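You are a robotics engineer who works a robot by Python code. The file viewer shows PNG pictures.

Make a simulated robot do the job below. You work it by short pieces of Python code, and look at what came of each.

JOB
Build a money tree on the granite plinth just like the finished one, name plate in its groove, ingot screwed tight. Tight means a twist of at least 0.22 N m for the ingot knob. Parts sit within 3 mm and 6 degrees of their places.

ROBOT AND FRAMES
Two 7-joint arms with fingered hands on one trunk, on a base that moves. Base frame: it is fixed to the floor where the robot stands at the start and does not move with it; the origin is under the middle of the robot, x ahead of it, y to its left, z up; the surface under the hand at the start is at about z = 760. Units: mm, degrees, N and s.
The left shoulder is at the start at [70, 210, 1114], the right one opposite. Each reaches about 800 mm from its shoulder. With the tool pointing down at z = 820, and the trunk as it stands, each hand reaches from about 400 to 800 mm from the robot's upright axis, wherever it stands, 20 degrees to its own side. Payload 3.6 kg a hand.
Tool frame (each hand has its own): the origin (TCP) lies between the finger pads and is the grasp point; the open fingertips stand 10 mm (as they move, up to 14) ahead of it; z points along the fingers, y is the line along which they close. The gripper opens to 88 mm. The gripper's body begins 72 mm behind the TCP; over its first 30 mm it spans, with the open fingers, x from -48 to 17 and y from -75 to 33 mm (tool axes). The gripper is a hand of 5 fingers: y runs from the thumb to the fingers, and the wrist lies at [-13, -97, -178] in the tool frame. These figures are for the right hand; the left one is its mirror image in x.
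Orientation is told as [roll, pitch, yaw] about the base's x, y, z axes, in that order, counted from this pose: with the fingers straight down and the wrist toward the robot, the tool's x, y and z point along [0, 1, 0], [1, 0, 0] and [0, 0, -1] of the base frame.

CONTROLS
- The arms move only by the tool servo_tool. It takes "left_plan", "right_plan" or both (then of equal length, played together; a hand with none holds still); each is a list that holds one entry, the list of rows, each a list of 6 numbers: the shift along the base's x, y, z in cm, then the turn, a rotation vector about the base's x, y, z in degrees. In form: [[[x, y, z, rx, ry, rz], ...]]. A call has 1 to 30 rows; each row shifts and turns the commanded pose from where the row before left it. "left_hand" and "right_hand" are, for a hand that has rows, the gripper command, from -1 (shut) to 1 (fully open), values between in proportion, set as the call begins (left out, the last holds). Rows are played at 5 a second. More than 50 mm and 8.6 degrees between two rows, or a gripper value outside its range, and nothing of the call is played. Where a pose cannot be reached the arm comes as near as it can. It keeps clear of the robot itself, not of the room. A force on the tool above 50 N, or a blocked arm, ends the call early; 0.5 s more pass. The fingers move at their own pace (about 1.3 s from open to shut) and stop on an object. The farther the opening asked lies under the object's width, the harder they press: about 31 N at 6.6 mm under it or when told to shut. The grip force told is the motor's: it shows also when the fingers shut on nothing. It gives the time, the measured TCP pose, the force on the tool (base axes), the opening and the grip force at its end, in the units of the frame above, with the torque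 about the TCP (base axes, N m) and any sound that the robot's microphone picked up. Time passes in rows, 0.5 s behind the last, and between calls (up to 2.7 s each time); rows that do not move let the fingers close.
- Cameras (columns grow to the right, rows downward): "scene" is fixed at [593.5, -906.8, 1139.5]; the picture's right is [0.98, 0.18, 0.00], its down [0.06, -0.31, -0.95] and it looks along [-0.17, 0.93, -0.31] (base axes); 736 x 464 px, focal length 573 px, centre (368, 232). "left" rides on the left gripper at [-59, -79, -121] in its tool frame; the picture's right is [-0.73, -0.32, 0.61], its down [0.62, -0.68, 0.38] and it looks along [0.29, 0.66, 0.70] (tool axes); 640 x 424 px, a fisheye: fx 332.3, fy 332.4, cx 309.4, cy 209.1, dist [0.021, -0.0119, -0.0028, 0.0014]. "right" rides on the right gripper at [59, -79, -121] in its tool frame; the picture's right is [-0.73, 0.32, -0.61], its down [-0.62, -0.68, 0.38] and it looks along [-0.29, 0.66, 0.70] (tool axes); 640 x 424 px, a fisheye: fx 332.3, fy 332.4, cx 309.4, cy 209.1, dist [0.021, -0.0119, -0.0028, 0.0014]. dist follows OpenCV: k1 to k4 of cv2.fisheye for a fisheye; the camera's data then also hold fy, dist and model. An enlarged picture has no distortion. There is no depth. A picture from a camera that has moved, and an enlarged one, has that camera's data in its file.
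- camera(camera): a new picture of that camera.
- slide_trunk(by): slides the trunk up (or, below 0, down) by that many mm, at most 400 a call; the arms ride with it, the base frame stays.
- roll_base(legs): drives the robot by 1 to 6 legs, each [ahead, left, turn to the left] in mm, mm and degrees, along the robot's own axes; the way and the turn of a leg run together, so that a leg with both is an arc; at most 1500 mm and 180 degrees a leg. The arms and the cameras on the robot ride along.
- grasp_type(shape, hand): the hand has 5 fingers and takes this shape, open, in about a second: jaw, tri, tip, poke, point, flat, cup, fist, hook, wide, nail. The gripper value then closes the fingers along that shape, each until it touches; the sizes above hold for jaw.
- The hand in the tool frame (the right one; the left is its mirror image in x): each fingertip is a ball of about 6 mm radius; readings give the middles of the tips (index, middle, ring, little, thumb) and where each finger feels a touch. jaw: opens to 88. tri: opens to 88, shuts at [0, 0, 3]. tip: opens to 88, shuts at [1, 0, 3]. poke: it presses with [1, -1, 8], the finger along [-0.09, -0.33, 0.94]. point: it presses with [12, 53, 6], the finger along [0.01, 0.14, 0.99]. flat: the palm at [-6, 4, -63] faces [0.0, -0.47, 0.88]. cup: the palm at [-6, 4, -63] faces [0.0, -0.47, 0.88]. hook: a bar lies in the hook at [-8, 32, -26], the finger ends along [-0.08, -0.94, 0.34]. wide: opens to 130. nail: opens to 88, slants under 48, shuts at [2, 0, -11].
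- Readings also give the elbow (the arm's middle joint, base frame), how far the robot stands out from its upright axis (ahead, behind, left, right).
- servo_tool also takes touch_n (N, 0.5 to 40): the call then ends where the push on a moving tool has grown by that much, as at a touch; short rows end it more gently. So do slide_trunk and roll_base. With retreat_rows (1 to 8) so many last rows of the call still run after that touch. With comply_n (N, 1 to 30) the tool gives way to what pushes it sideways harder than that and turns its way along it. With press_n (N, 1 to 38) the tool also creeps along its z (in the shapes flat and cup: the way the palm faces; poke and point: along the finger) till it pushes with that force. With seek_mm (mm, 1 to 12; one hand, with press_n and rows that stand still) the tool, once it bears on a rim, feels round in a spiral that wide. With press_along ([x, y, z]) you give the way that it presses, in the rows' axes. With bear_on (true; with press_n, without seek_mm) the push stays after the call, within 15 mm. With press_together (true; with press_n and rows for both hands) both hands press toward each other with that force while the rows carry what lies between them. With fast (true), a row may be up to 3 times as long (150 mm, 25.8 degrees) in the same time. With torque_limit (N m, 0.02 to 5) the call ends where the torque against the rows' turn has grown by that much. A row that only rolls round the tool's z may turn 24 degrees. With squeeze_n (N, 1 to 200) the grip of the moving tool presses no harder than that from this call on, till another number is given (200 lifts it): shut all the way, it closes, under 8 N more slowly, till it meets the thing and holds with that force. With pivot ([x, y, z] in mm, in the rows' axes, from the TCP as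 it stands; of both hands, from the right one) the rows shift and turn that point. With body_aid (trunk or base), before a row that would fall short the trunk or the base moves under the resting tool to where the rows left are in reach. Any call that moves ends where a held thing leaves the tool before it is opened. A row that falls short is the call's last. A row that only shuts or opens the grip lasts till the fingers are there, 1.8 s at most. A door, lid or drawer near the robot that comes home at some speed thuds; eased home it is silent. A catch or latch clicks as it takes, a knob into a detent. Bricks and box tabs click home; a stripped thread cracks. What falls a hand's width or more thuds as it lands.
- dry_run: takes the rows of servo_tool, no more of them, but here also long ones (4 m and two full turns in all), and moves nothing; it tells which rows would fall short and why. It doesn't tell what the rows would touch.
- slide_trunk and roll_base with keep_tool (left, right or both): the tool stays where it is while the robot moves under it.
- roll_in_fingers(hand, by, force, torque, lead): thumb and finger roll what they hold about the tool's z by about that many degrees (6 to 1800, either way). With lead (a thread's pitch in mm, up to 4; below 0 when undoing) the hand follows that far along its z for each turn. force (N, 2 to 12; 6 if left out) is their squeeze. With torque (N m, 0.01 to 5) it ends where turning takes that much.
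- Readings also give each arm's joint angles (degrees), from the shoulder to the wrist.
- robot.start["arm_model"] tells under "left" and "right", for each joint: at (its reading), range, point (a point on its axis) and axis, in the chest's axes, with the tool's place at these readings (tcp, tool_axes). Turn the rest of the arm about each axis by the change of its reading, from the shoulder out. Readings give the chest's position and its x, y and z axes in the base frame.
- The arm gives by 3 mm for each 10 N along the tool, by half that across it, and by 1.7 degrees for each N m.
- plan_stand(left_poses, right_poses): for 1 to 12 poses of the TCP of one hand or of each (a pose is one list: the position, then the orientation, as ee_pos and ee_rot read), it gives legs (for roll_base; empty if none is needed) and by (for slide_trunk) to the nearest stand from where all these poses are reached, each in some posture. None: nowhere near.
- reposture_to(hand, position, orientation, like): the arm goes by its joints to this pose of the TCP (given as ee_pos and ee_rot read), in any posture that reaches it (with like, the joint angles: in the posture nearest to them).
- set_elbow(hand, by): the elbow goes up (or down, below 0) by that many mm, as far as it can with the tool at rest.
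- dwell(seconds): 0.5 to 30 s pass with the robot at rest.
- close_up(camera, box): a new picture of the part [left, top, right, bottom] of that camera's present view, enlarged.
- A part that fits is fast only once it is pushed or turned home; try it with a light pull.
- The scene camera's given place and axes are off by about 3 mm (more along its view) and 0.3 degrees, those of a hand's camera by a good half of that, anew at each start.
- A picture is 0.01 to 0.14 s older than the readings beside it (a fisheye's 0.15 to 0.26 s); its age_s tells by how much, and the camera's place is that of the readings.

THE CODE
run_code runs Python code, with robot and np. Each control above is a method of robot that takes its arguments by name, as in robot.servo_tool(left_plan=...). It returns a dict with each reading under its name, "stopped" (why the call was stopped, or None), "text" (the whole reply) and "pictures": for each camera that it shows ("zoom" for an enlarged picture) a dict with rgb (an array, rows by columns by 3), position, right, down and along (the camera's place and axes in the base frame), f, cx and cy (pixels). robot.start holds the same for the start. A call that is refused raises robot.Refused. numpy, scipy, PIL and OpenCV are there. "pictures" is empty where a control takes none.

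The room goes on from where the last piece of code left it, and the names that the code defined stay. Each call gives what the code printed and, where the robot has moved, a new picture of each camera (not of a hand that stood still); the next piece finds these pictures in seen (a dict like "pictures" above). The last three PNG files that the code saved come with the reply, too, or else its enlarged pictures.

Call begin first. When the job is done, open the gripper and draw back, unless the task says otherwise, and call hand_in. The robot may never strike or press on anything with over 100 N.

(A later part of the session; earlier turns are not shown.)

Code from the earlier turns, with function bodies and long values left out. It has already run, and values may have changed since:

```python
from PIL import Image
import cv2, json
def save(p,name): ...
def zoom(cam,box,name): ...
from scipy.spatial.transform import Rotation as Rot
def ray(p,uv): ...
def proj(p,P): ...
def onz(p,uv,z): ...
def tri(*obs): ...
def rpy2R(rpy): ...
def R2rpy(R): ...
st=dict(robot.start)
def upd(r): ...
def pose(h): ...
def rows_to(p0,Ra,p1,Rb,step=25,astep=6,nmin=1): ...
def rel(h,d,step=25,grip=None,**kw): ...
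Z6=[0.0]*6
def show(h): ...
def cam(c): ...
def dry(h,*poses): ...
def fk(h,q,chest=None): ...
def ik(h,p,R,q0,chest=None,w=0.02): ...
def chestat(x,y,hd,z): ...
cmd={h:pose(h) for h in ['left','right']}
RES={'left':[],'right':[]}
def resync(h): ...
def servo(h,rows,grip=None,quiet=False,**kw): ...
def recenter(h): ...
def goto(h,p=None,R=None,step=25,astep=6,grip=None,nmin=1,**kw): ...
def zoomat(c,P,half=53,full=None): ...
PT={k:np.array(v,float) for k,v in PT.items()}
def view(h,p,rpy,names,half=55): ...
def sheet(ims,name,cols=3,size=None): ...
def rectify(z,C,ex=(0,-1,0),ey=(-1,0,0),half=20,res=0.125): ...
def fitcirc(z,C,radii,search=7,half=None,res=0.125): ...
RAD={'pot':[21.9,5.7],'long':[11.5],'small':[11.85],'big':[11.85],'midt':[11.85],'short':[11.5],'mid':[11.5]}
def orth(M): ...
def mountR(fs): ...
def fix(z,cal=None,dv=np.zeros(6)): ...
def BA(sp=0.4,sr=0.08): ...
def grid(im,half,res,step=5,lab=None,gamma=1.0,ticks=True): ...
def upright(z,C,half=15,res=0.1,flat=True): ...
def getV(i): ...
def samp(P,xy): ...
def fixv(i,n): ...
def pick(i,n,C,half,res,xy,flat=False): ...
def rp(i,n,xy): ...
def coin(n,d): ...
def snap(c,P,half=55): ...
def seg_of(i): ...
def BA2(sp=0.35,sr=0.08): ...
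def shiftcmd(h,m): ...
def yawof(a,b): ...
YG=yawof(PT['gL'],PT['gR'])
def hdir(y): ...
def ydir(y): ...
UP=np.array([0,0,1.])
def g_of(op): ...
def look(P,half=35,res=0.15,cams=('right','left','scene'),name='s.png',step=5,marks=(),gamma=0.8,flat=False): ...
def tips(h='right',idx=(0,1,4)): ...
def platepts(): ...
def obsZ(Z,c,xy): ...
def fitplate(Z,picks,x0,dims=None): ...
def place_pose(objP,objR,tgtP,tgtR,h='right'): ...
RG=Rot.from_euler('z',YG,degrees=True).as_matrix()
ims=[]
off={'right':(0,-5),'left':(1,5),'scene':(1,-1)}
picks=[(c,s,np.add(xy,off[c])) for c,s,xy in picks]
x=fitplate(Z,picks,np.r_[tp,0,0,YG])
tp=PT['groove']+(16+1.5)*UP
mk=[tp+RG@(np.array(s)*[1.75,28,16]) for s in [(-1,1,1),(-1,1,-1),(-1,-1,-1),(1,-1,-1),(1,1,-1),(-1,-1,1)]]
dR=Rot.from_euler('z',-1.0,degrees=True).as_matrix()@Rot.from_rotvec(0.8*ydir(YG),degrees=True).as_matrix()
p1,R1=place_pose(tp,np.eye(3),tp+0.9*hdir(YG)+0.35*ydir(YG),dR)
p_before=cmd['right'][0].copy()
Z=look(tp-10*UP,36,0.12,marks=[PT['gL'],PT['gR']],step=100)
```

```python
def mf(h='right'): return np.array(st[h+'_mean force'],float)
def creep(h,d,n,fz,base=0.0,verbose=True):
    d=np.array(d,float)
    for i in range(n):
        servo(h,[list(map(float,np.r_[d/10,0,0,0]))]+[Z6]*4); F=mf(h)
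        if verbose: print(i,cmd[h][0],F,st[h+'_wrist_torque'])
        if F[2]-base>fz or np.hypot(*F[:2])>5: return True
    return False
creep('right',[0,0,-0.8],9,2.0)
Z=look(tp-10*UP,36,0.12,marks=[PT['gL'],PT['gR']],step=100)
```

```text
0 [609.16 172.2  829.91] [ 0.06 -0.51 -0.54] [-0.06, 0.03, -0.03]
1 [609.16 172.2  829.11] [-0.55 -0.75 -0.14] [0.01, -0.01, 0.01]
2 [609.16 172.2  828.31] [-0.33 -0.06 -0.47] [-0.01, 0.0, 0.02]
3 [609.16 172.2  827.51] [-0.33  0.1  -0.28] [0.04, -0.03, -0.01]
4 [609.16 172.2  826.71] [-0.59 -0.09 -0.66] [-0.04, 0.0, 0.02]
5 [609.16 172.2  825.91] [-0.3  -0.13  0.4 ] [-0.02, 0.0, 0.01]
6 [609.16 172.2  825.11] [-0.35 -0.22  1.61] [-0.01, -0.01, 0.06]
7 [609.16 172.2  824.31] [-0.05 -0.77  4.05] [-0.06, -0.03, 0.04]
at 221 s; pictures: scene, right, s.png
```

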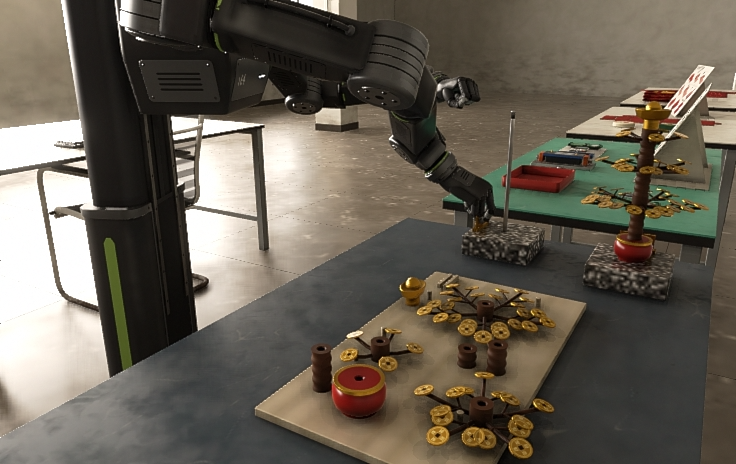

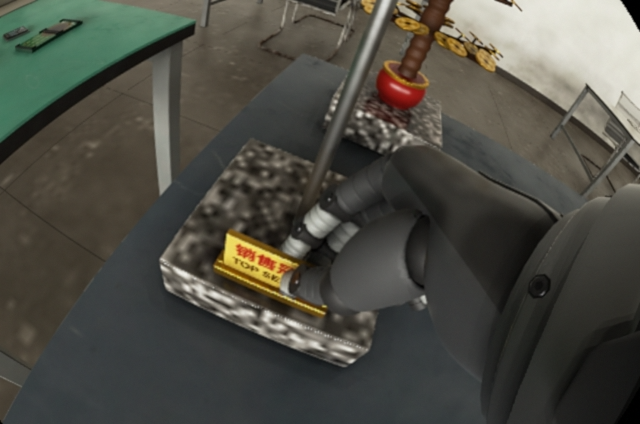

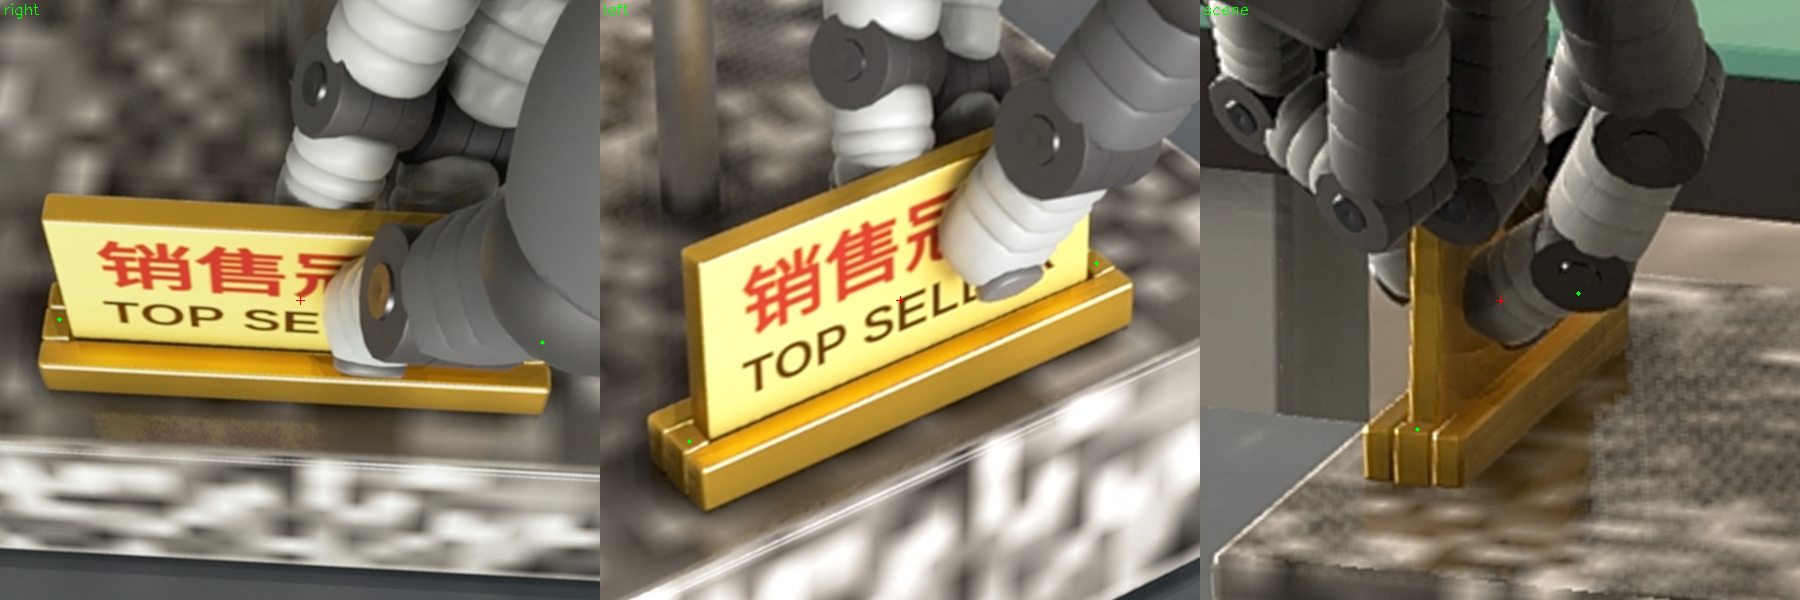

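```python
rel('right',[0,0,1.0]); servo('right',[Z6]*4,grip=g_of(14)); show('right'); print(st['right_fingertips'],st.get('right_touch'))
rel('right',6*UP-5*hdir(YG),step=3,touch_n=3); rel('right',22*UP-8*hdir(YG),step=6,touch_n=3); show('right')
rel('right',30*UP-30*hdir(YG)-25*ydir(YG),step=12)
goto('right',[575,90,900],rpy2R([25,0,0]))
tpl=PT['groove']+(16-7)*UP
mk=[tpl+RG@(np.array(s)*[1.75,27.6,16]) for s in [(-1,1,1),(-1,-1,1)]]
Z=look(tpl,40,0.14,marks=mk+[PT['gL'],PT['gR']],step=100)
```

```text
right pos [609.4, 172.6, 826.4] rot [25.0, -1.9, -21.0] F [0.1, -1.7, 0.2] T [0.0, 0.0, -0.02] open 15.0 gf 0.1 q [77.2, 2.8, -116.0, 86.3, 28.1, -69.5, 144.5] t 223.8
[[8.2, 12.5, 3.0], [-9.0, 12.8, 2.9], [-21.5, -6.2, -46.5], [-29.6, -7.0, -51.9], [0.6, -14.7, 1.7]] [[8.0, 2.6, 3.2], [-7.6, 2.3, 4.3], None, None, [0.0, -1.2, 2.6]]
right pos [603.9, 160.2, 852.6] rot [25.0, -1.9, -21.0] F [-0.6, 1.0, 0.7] T [0.02, 0.01, 0.03] open 15.0 gf 0.0 q [80.8, 5.9, -115.1, 93.0, 30.0, -72.1, 144.6] t 226.3
at 230 s; pictures: scene, right, s.png
```

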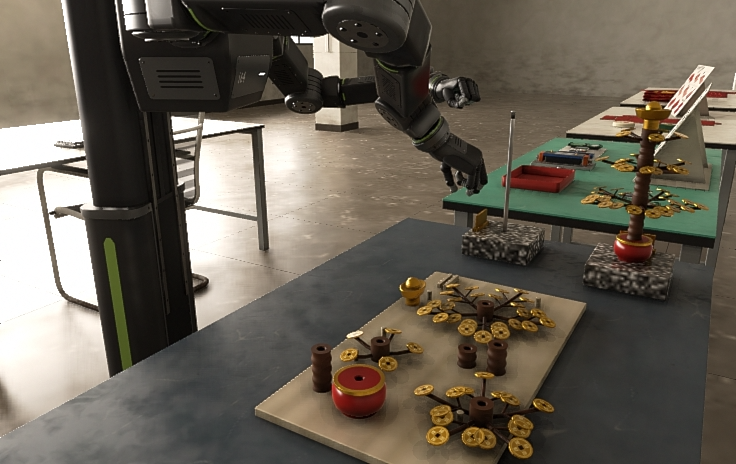

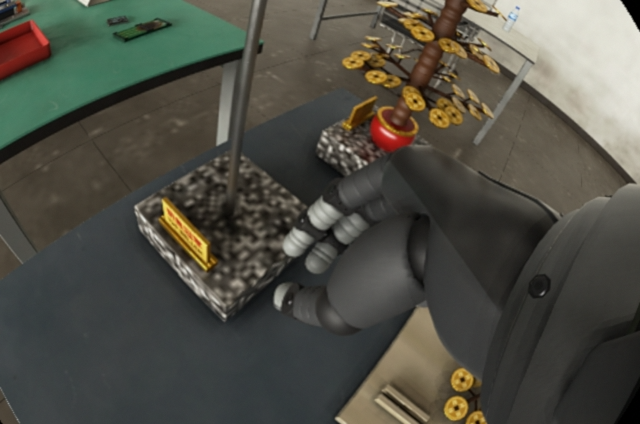

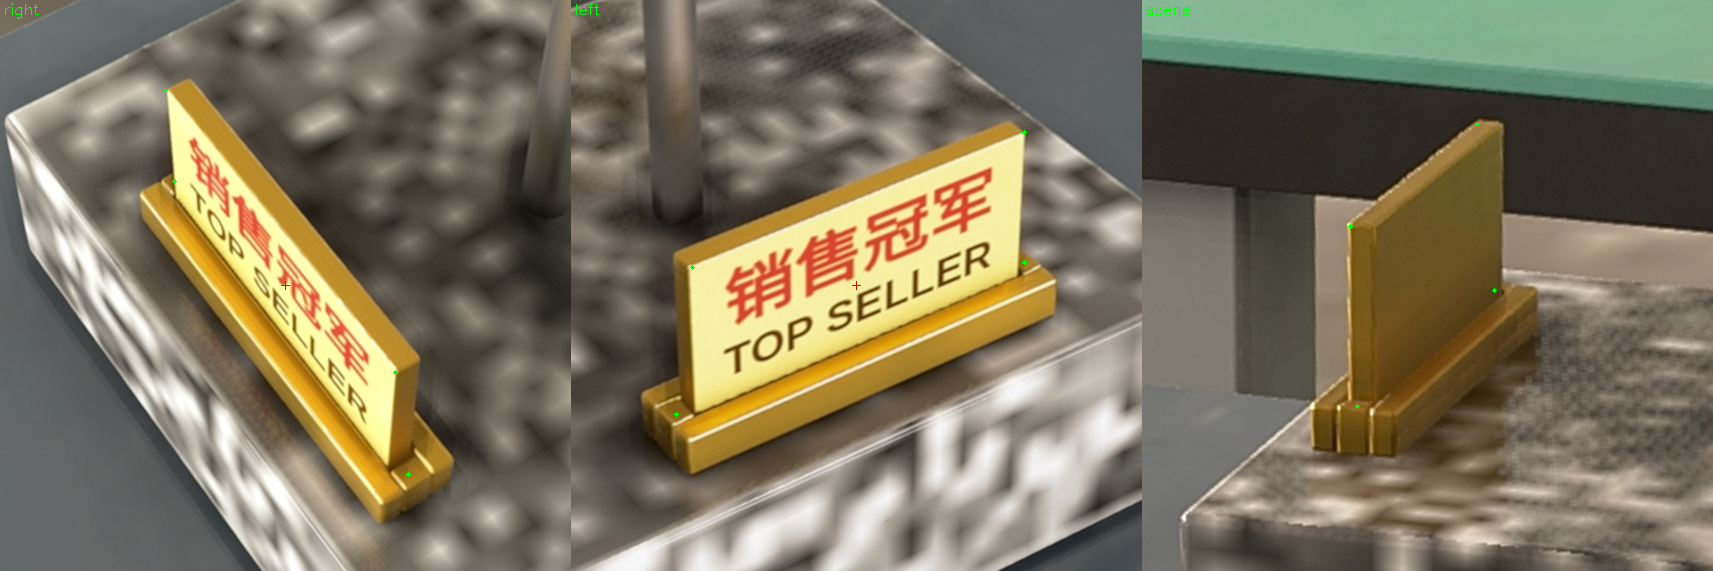

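```python
goto('right',[560,-100,930],rpy2R([25,0,5]))
z=snap('scene',PT['pot']-18*UP,45); im,PP,ex=upright(z,PT['pot']-18*UP,45,0.15,flat=True); Image.fromarray(grid(im,45,0.15,5)).save('s2.png')
Gpot=PT['pot']-12*UP
print(dry('right',(Gpot+70*UP,rpy2R([25,0,10])),(Gpot,rpy2R([25,0,10])))['text'])
goto('right',Gpot+90*UP,rpy2R([25,0,10]),grip=g_of(76)); goto('right',Gpot+32*UP,step=12); show('right'); print(np.array(RES['right'])[-3:]); print(st['right_fingertips'])
def ring(C,r,n=16): return [np.array(C)+r*np.array([np.cos(a),np.sin(a),0]) for a in np.linspace(0,2*np.pi,n,endpoint=False)]
Z=look(PT['pot'],60,0.2,cams=('right','scene'),marks=ring(PT['pot'],22.3)+tips(),step=100)
```

```text
every row is in reach
right fingertips at the last pose, as now bent (base frame): [[494.0, -383.0, 795.0], [497.0, -397.0, 788.0], [484.0, -433.0, 827.0], [486.0, -444.0, 828.0], [470.0, -395.0, 792.0]]
right pos [486.1, -395.0, 825.0] rot [25.1, -0.1, 9.7] F [0.1, 0.0, 0.8] T [0.0, 0.0, 0.02] open 76.4 gf 0.1 q [101.5, 99.2, -140.5, 93.7, 147.5, -27.9, -50.6] t 237.2
[[ 1.   -0.7   0.6   0.21 -0.08 -0.2 ]
 [ 0.19 -1.66 -0.39  0.1   0.02 -0.3 ]
 [ 0.69 -1.06 -0.69  0.12 -0.08 -0.3 ]]
[[6.5, 43.8, 3.3], [-8.1, 43.6, 3.2], [-21.5, -6.2, -46.5], [-30.6, -5.1, -52.4], [0.5, -45.2, 2.6]]
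at 238 s; pictures: scene, right, s2.png, s.png
```

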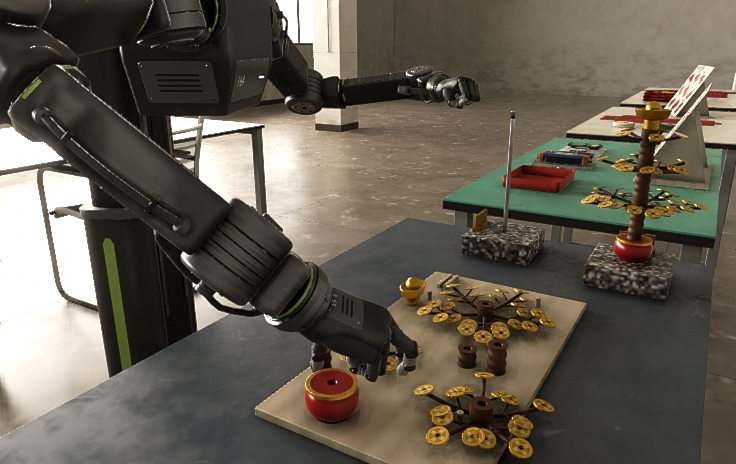

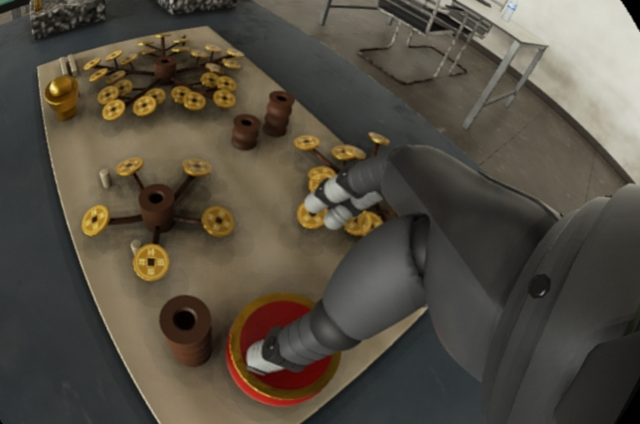

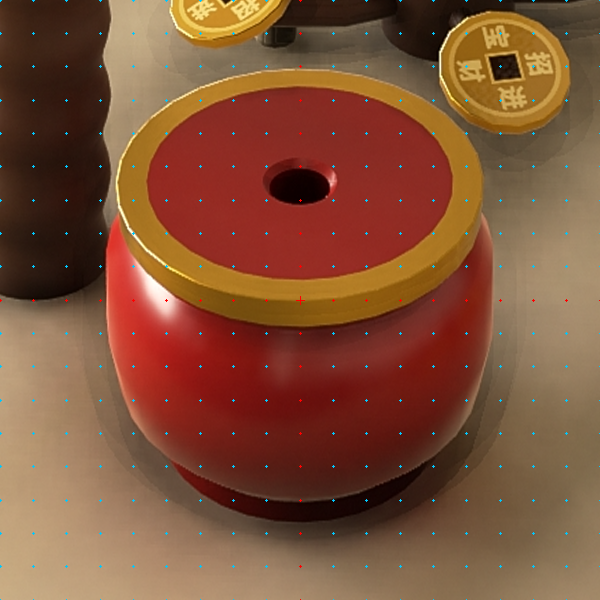

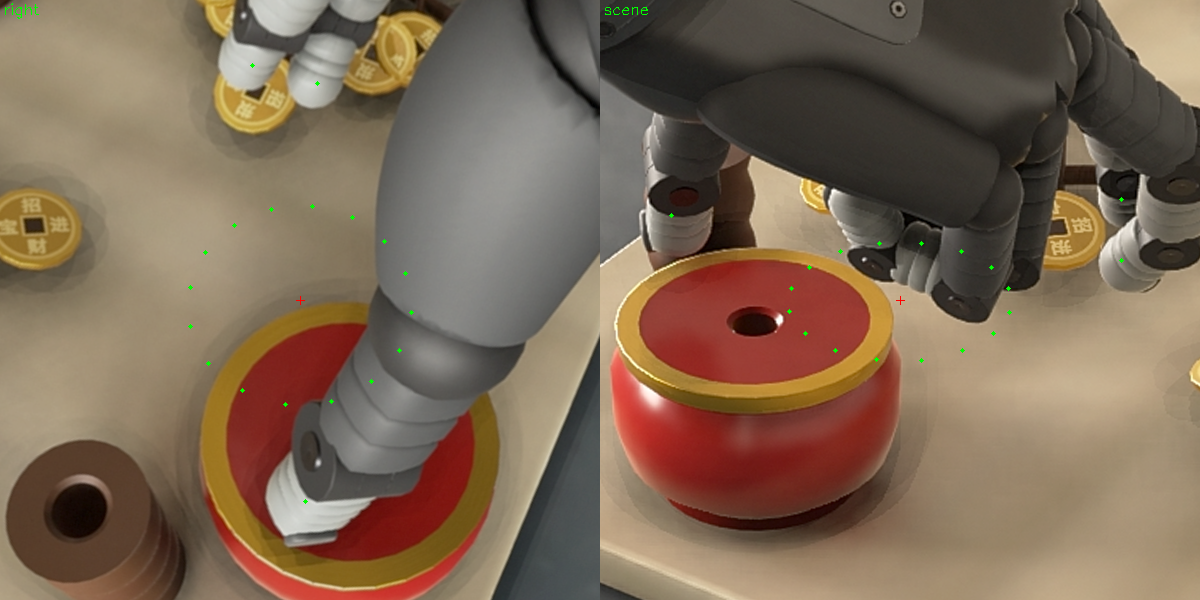

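```python
print(st['text'][-900:])
ims=[]
for i in range(6):
    upd(robot.dwell(seconds=0.5)); z=snap('scene',[465,-400,790],50); ims.append(z['rgb']); print(st['clock'],st['right_mean force'],[l for l in st['text'].split('\n') if 'sound' in l or 'hear' in l])
sheet(ims,'s.png',cols=3,size=560)
print([float(np.abs(ims[i].astype(float)-ims[0]).mean()) for i in range(6)])
```

```text
taken
238.2 [0.14, -0.24, 0.14] []
238.7 [0.21, 0.35, 0.05] []
239.2 [-0.44, -0.13, 0.14] []
239.8 [0.14, 0.27, -0.36] []
240.3 [-0.32, 0.57, -0.21] []
240.8 [-0.02, 0.28, 0.03] []
[0.0, 0.8343279532108946, 0.8451038152798601, 0.8558015913918041, 0.8716188780609695, 0.8751795977011494]
at 241 s; pictures: scene, s.png
```

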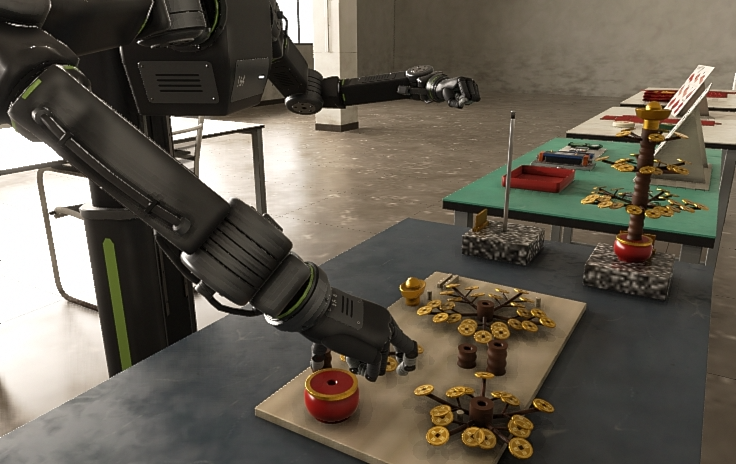

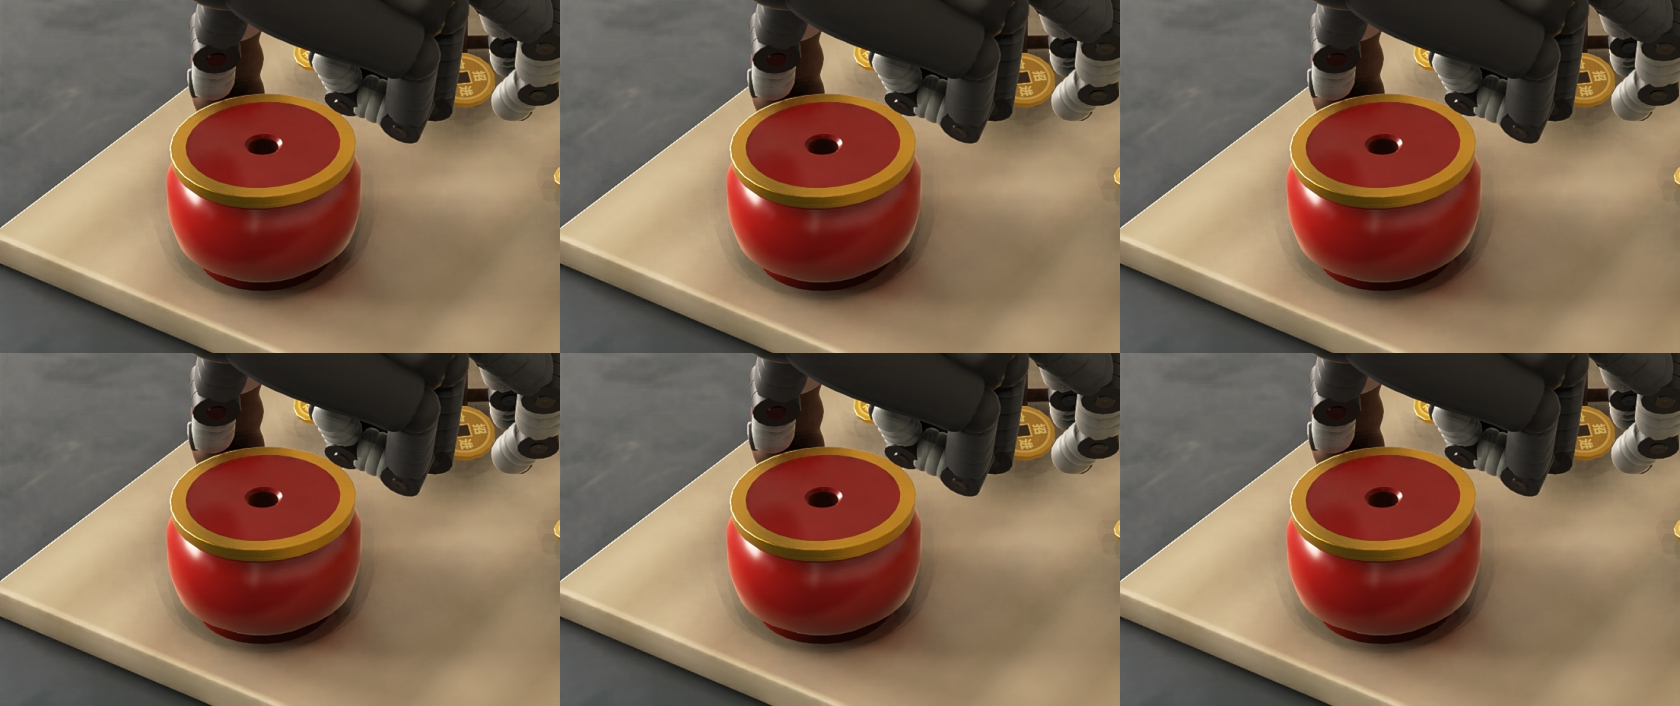

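```python
rel('right',[0,0,60],step=10,touch_n=3); goto('right',[455,-440,890],step=10); upd(robot.dwell(seconds=0.5))
def locate(n,guess=None,search=5,cams=('right','scene'),rad=None):
    g=np.array(PT[n] if guess is None else guess,float); ob=[]; ims=[]
    for c in cams:
        z=snap(c,g,39 if c=='scene' else 70)
        if z is None: continue
        zf=fix(z); Q,sco,o=fitcirc(zf,g,rad or (RAD[n] if n!='pot' else [22.4]),search=search); ob.append((zf,proj(zf,Q)))
        o=cv2.resize(o,(200,200),interpolation=cv2.INTER_AREA); cv2.putText(o,n+' '+c,(3,14),0,0.5,(255,255,255)); ims.append(o); print(n,c,Q,'d',Q-PT[n],round(float(sco),2))
    return ob,ims
g=onz(fix(seen['scene']),(331,382),805.7); print(g)
ob,ims=locate('pot',g,8); print(tri(*ob))
for n in ['long','small','big','midt','short','mid']: ims+=locate(n)[1]
sheet(ims,'s.png',cols=7)
```

```text
[ 457.83 -406.83  805.7 ]
pot right [ 457.88 -407.5   805.7 ] d [-27.53 -13.56   0.01] 1.73
pot scene [ 458.93 -407.35  805.7 ] d [-26.48 -13.41   0.01] 1.55
(array([ 458.47, -407.18,  805.27]), array([0.45, 0.45]))
long right [ 435.53 -365.04  819.67] d [-0.8 -0.7  0. ] 2.16
long scene [ 436.36 -364.72  819.67] d [ 0.02 -0.38  0.  ] 1.9
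small right [ 489.49 -289.85  793.67] d [-1.32 -0.62  0.  ] 2.0
small scene [ 490.86 -289.15  793.67] d [0.05 0.07 0.  ] 2.08
big right [ 617.16 -158.09  794.12] d [-3.  -1.8  0. ] 1.38
big scene [ 620.16 -156.11  794.12] d [0.   0.18 0.  ] 1.91
midt right [ 612.86 -398.55  793.87] d [-1.27  0.27  0.  ] 1.2
midt scene [ 614.16 -398.88  793.87] d [ 0.02 -0.05  0.  ] 2.02
short right [ 595.46 -285.07  791.96] d [-2.02 -0.73  0.  ] 2.08
short scene [ 597.49 -284.42  791.96] d [ 0.   -0.07  0.  ] 2.15
mid right [ 630.11 -294.88  805.97] d [-2.25 -0.62  0.  ] 2.09
mid scene [ 632.36 -294.36  805.97] d [ 0.  -0.1  0. ] 1.79
at 246 s; pictures: scene, right, s.png
```

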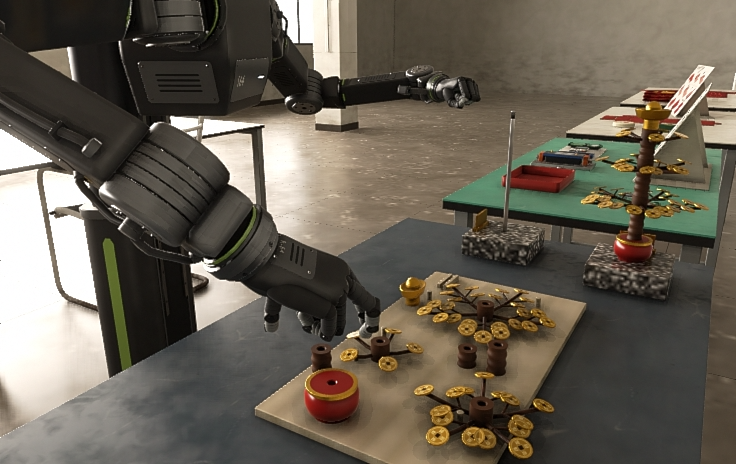

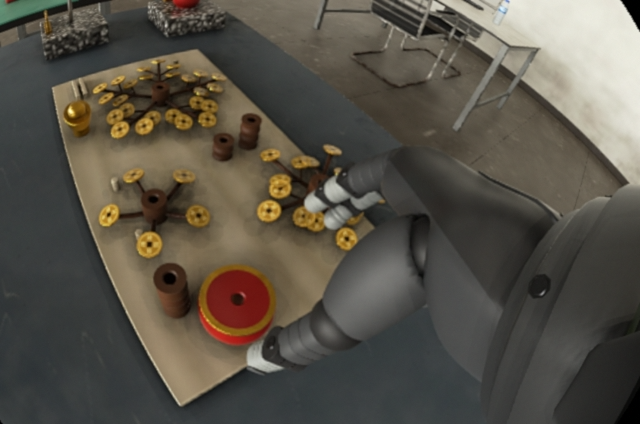

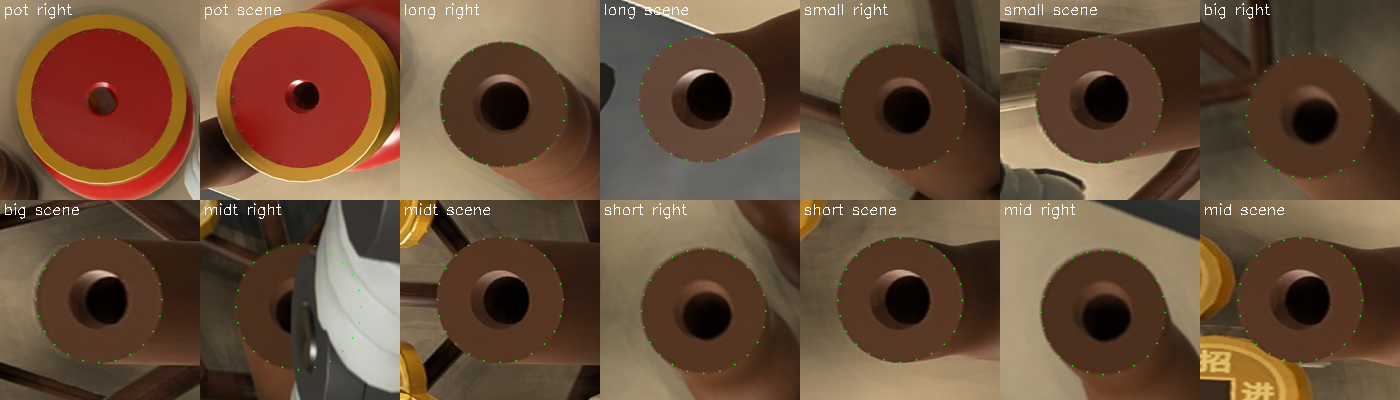

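```python
PT['pot']=np.array([458.9,-407.3,805.7]); Gpot=np.array([457.9,-407.5,805.7-12])
goto('right',Gpot+40*UP,step=8,grip=g_of(74),touch_n=3); upd(robot.dwell(seconds=0.5)); show('right')
ob,ims=locate('pot',None,6,cams=('right',)); Q=onz(*ob[0],805.7)
if np.linalg.norm(Q[:2]-Gpot[:2])<2.5:
    goto('right',Gpot,step=5,touch_n=2.5); show('right'); print(st.get('right_touch'))
Z=look(PT['pot']-8*UP,55,0.2,cams=('right','scene'),marks=ring(PT['pot'],22.3)+tips(),step=100); print(st['right_mean force'])
```

```text
right pos [457.3, -408.4, 832.7] rot [25.1, -0.1, 9.7] F [0.4, -0.3, -0.4] T [-0.02, -0.01, -0.04] open 75.0 gf 0.0 q [100.5, 106.3, -136.1, 95.8, 140.0, -32.5, -47.4] t 249.6
pot right [ 459.67 -405.53  805.7 ] d [0.77 1.77 0.  ] 1.49
[-0.44, 0.39, -0.09]
at 250 s; pictures: scene, right, s.png
```

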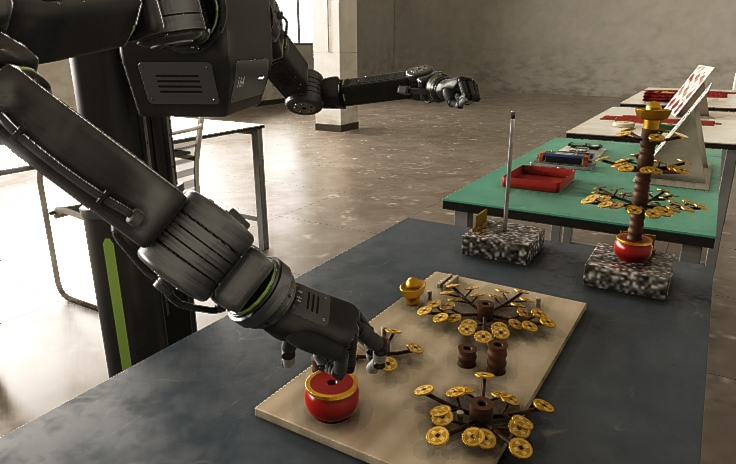

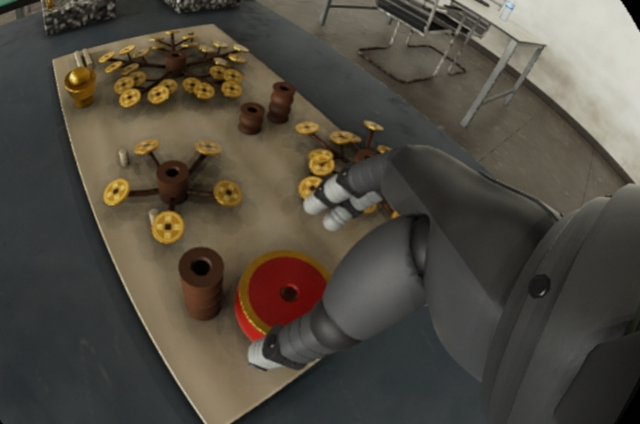

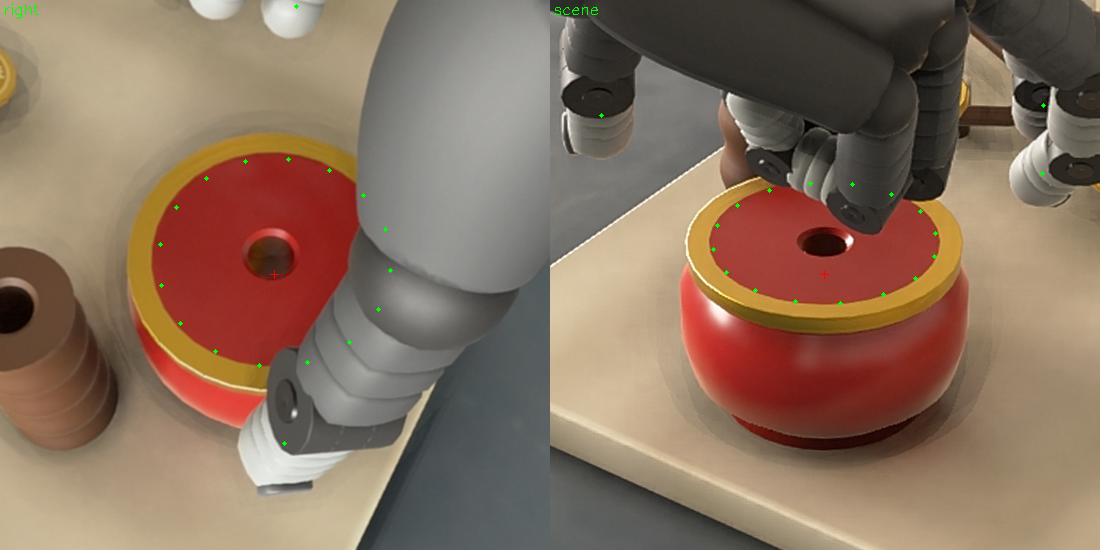

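```python
Gpot=np.array([459.4,-406.6,805.7-11.5])
goto('right',Gpot+28*UP,step=5,touch_n=2.5); r=goto('right',Gpot,step=4,touch_n=2.5); show('right'); print(st.get('right_touch'))
if not r['stopped']:
    r=servo('right',[Z6]*10,grip=-1,squeeze_n=10); show('right'); print(st['right_fingertips'],st.get('right_touch'))
Z=look(PT['pot']-8*UP,55,0.2,cams=('right','scene'),marks=ring(PT['pot'],23)+tips(),step=100); print(st['right_mean force'])
```

```text
right pos [456.8, -407.3, 795.2] rot [24.8, 0.5, 9.8] F [-0.6, -1.2, 0.7] T [-0.01, 0.0, 0.0] open 75.0 gf 0.0 q [99.8, 98.1, -146.7, 90.7, 162.8, -26.7, -67.4] t 253.5
[[8.0, 2.6, 3.2], [-7.6, 2.3, 4.3], None, None, [0.0, -1.2, 2.6]]
right pos [456.9, -407.2, 795.1] rot [24.8, 0.4, 9.8] F [0.5, 1.3, 0.4] T [0.0, -0.01, 0.01] open 47.4 gf 10.3 q [99.8, 98.1, -146.8, 90.7, 162.9, -26.7, -67.5] t 257.0
[[6.8, 28.1, 3.7], [-8.5, 27.4, 3.2], [-20.6, -3.3, -54.1], [-30.8, -4.2, -59.1], [0.2, -32.9, 2.6]] [[6.7, 24.3, 2.0], [-8.6, 25.0, 2.7], None, None, [-1.0, -29.8, 2.4]]
[-0.12, -0.2, -0.09]
at 258 s; pictures: scene, right, s.png
```

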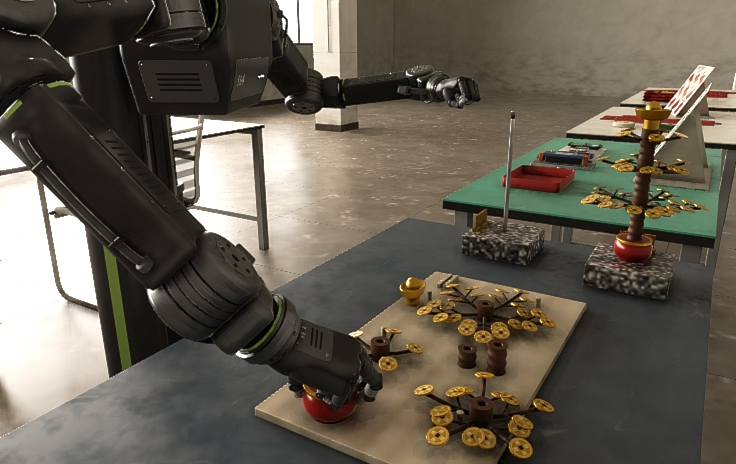

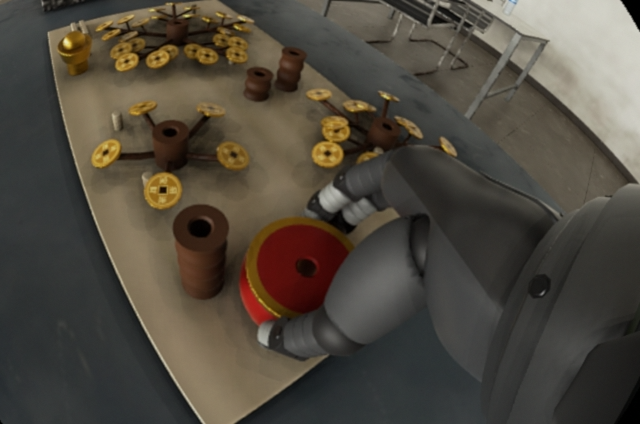

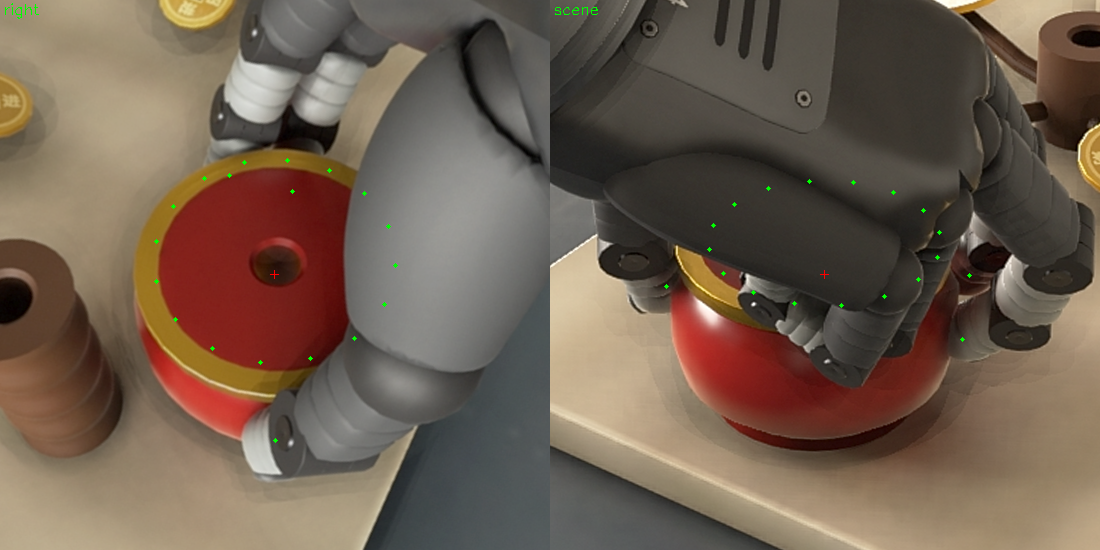

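```python
rel('right',[0,0,15],step=4); upd(robot.dwell(seconds=0.6)); print(mf(),st['right_fingertips'])
rel('right',[0,0,110],step=14); show('right'); print(st['right_elbow'])
r=upd(robot.set_elbow(hand='right',by=-70)); show('right'); print(st['right_elbow'],r['stopped'])
upd(robot.dwell(seconds=0.6)); print(mf(),st['right_fingertips'],cmd['right'][0])
RT=PT['rodtop']
print(dry('right',([500,-330,1090],rpy2R([25,0,10])),(RT+60*UP,rpy2R([25,0,35])),([RT[0],RT[1],824],rpy2R([25,0,35])))['text'])
```

```text
[-0.17  0.02 -1.57] [[6.8, 28.1, 3.7], [-7.8, 29.1, 3.1], [-20.6, -3.3, -54.1], [-30.8, -4.2, -59.1], [-0.9, -33.0, 2.5]]
right pos [458.4, -407.5, 919.2] rot [25.1, 0.1, 9.6] F [0.9, 0.0, -2.3] T [0.01, -0.03, -0.02] open 48.3 gf 9.5 q [81.0, 111.5, -106.9, 104.5, 133.1, -38.7, -33.6] t 261.6
[115.3, -472.6, 1201.9]
right pos [458.7, -407.4, 918.9] rot [25.1, 0.0, 9.8] F [-1.2, 0.3, -1.8] T [0.06, 0.02, -0.02] open 47.0 gf 9.9 q [113.0, 118.0, -123.8, 104.4, 113.4, -51.8, -21.6] t 263.0
[96.0, -460.9, 1135.0] None
[ 0.36 -0.15 -1.62] [[7.8, 27.9, 4.1], [-7.8, 29.1, 3.1], [-21.2, -3.5, -55.2], [-30.8, -4.2, -59.1], [0.0, -32.9, 2.2]] [ 459.4 -406.6  919.2]
every row is in reach
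right fingertips at the last pose, as now bent (base frame): [[675.0, 190.0, 824.0], [685.0, 178.0, 819.0], [679.0, 129.0, 865.0], [684.0, 120.0, 865.0], [630.0, 148.0, 823.0]]
at 264 s; pictures: scene, right
```

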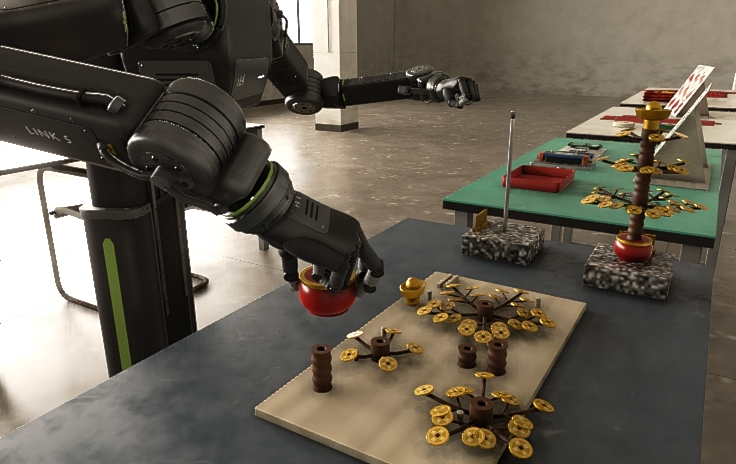

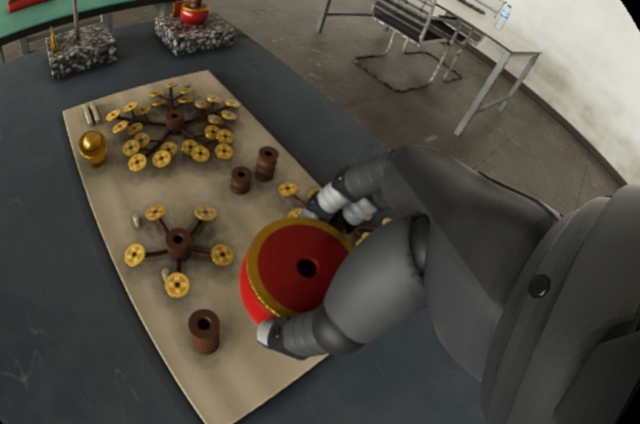

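```python
goto('right',[520,-300,1085],rpy2R([25,0,15]),step=20)
goto('right',RT+2.5*ydir(35)+56*UP,rpy2R([25,0,35]),step=20); show('right')
goto('right',RT+2.5*ydir(35)+33*UP,step=6,touch_n=2.5); show('right'); print(np.array(RES['right'])[-3:])
Z=look(RT+20*UP,45,0.15,marks=[RT],flat=True); print(mf(),st['right_fingertips'])
```

```text
right pos [659.5, 166.9, 1086.1] rot [24.8, 0.0, 34.6] F [0.4, 0.4, -1.7] T [0.02, 0.01, 0.01] open 48.5 gf 9.8 q [102.9, 18.0, -100.4, 79.3, 102.2, -42.4, 39.0] t 272.7
right pos [659.1, 166.6, 1063.9] rot [24.8, 0.0, 34.6] F [0.4, -1.0, -1.5] T [0.01, 0.0, 0.01] open 47.3 gf 10.1 q [100.8, 18.1, -101.3, 79.9, 100.0, -40.4, 39.7] t 274.1
[[-1.    0.    0.3   0.07  0.12 -0.4 ]
 [-0.32 -0.61  0.57 -0.16 -0.11 -0.4 ]
 [-0.72 -0.91  1.37 -0.16 -0.11 -0.4 ]]
[-0.14  0.06 -1.86] [[7.7, 26.9, 2.8], [-6.4, 28.6, 3.1], [-21.2, -3.5, -55.2], [-30.8, -4.2, -59.1], [1.3, -33.0, 2.9]]
at 275 s; pictures: scene, right, s.png
```

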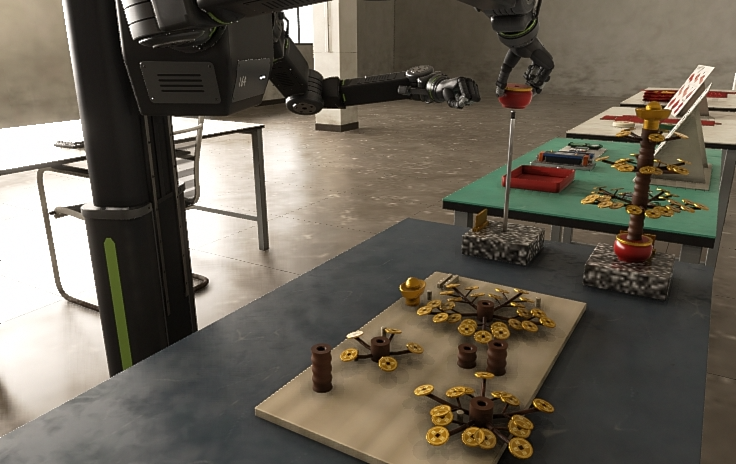

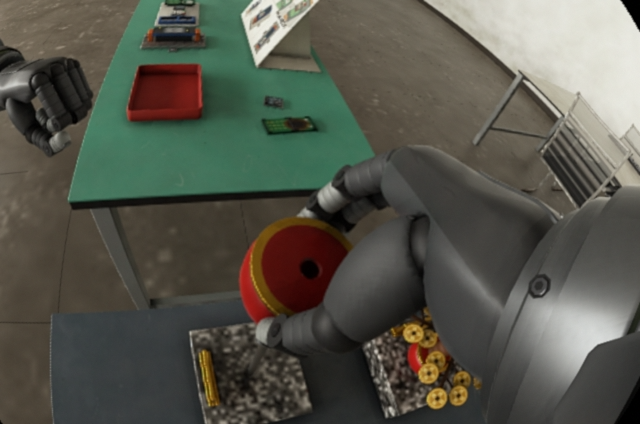

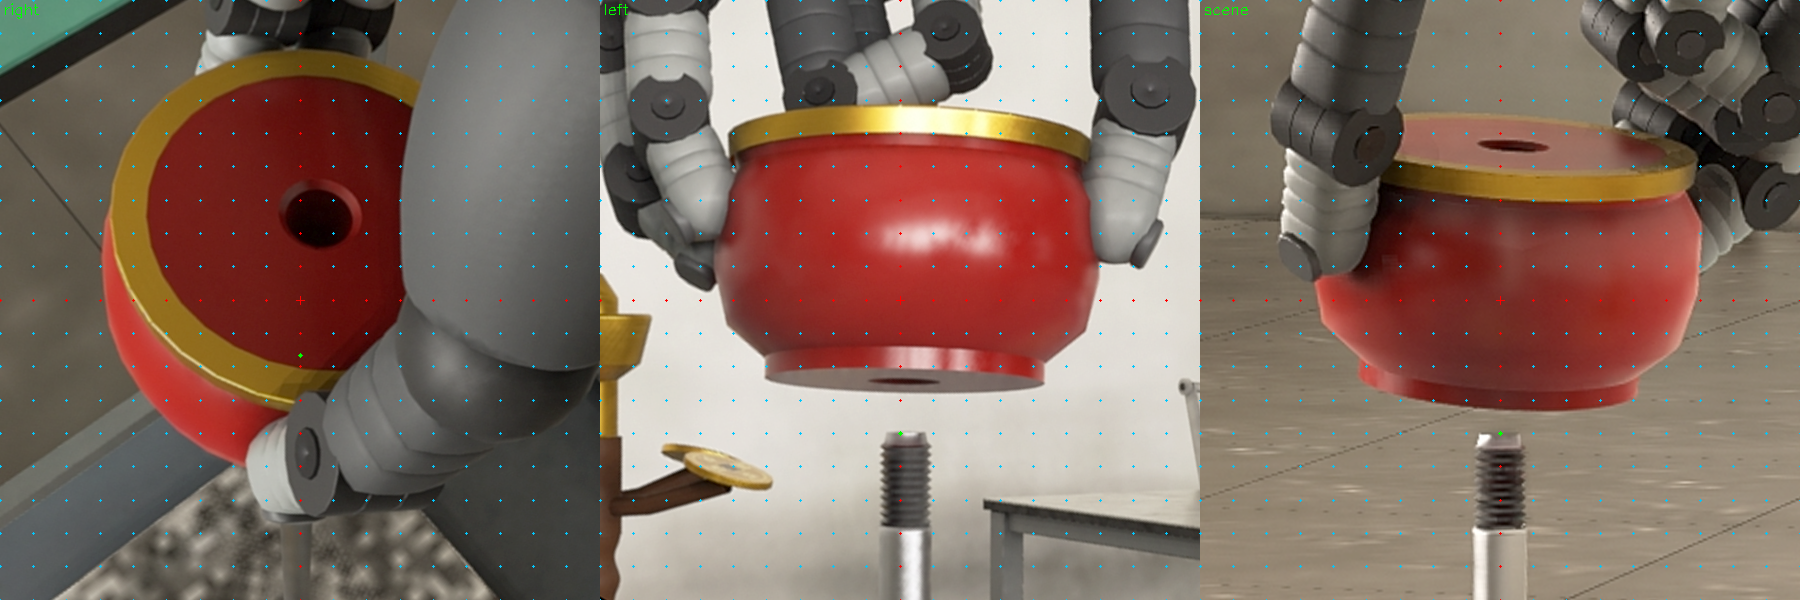

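```python
def exof(Z,c): P=Z[c+'_P']; e=P[0,1]-P[0,0]; return e/np.linalg.norm(e)
def solve_align(Z,pk):
    # pk[c]=(bottom xy, top xy, rod xy) in the flat upright tiles
    A=[];b=[];t=[];gap=[]
    for c,(B,T,Rd) in pk.items():
        P=Z[c+'_P']; e=exof(Z,c); B,T,Rd=[samp(P,q) for q in (B,T,Rd)]
        A.append(e[:2]); b.append((B-Rd)@e); t.append((T-B)@e/(T-B)[2]); gap.append((B-Rd)[2])
    A=np.array(A); off=np.linalg.solve(A,b); tilt=np.linalg.solve(A,t)
    print('offset',off,'tilt deg',np.degrees(tilt),'gap',gap); return np.r_[off,np.mean(gap)],np.r_[tilt,1]/np.linalg.norm(np.r_[tilt,1])
def correct(off,axis,gap,k=1.0,h='right'):
    v=np.cross(axis,UP); s=np.linalg.norm(v); dR=Rot.from_rotvec(v/max(s,1e-9)*np.arcsin(s)*k).as_matrix()
    p1,R1=place_pose(RT+off,np.eye(3),RT+gap*UP,dR,h); print('move',p1-cmd[h][0],R2rpy(R1)); goto(h,p1,R1,step=3,astep=2,nmin=3)
off,ax=solve_align(Z,{'left':((304,381),(311,146),(305,432)),'scene':((298,386),(314,145),(300,433))})
correct(off,ax,4)
Z=look(RT+18*UP,36,0.1,cams=('left','scene'),flat=True); show('right')
```

```text
offset [-0.27  0.55] tilt deg [ 3.41 -6.75] gap [np.float64(7.650000000000091), np.float64(7.050000000000182)]
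move [-1.25  2.44 -3.54] [17.56  1.07 34.93]
right pos [658.5, 169.5, 1059.7] rot [17.3, 1.2, 34.6] F [0.9, -0.6, -1.3] T [-0.02, -0.04, 0.01] open 48.3 gf 9.7 q [103.9, 14.8, -104.3, 79.6, 95.7, -43.6, 43.1] t 276.4
at 276 s; pictures: scene, right, s.png
```

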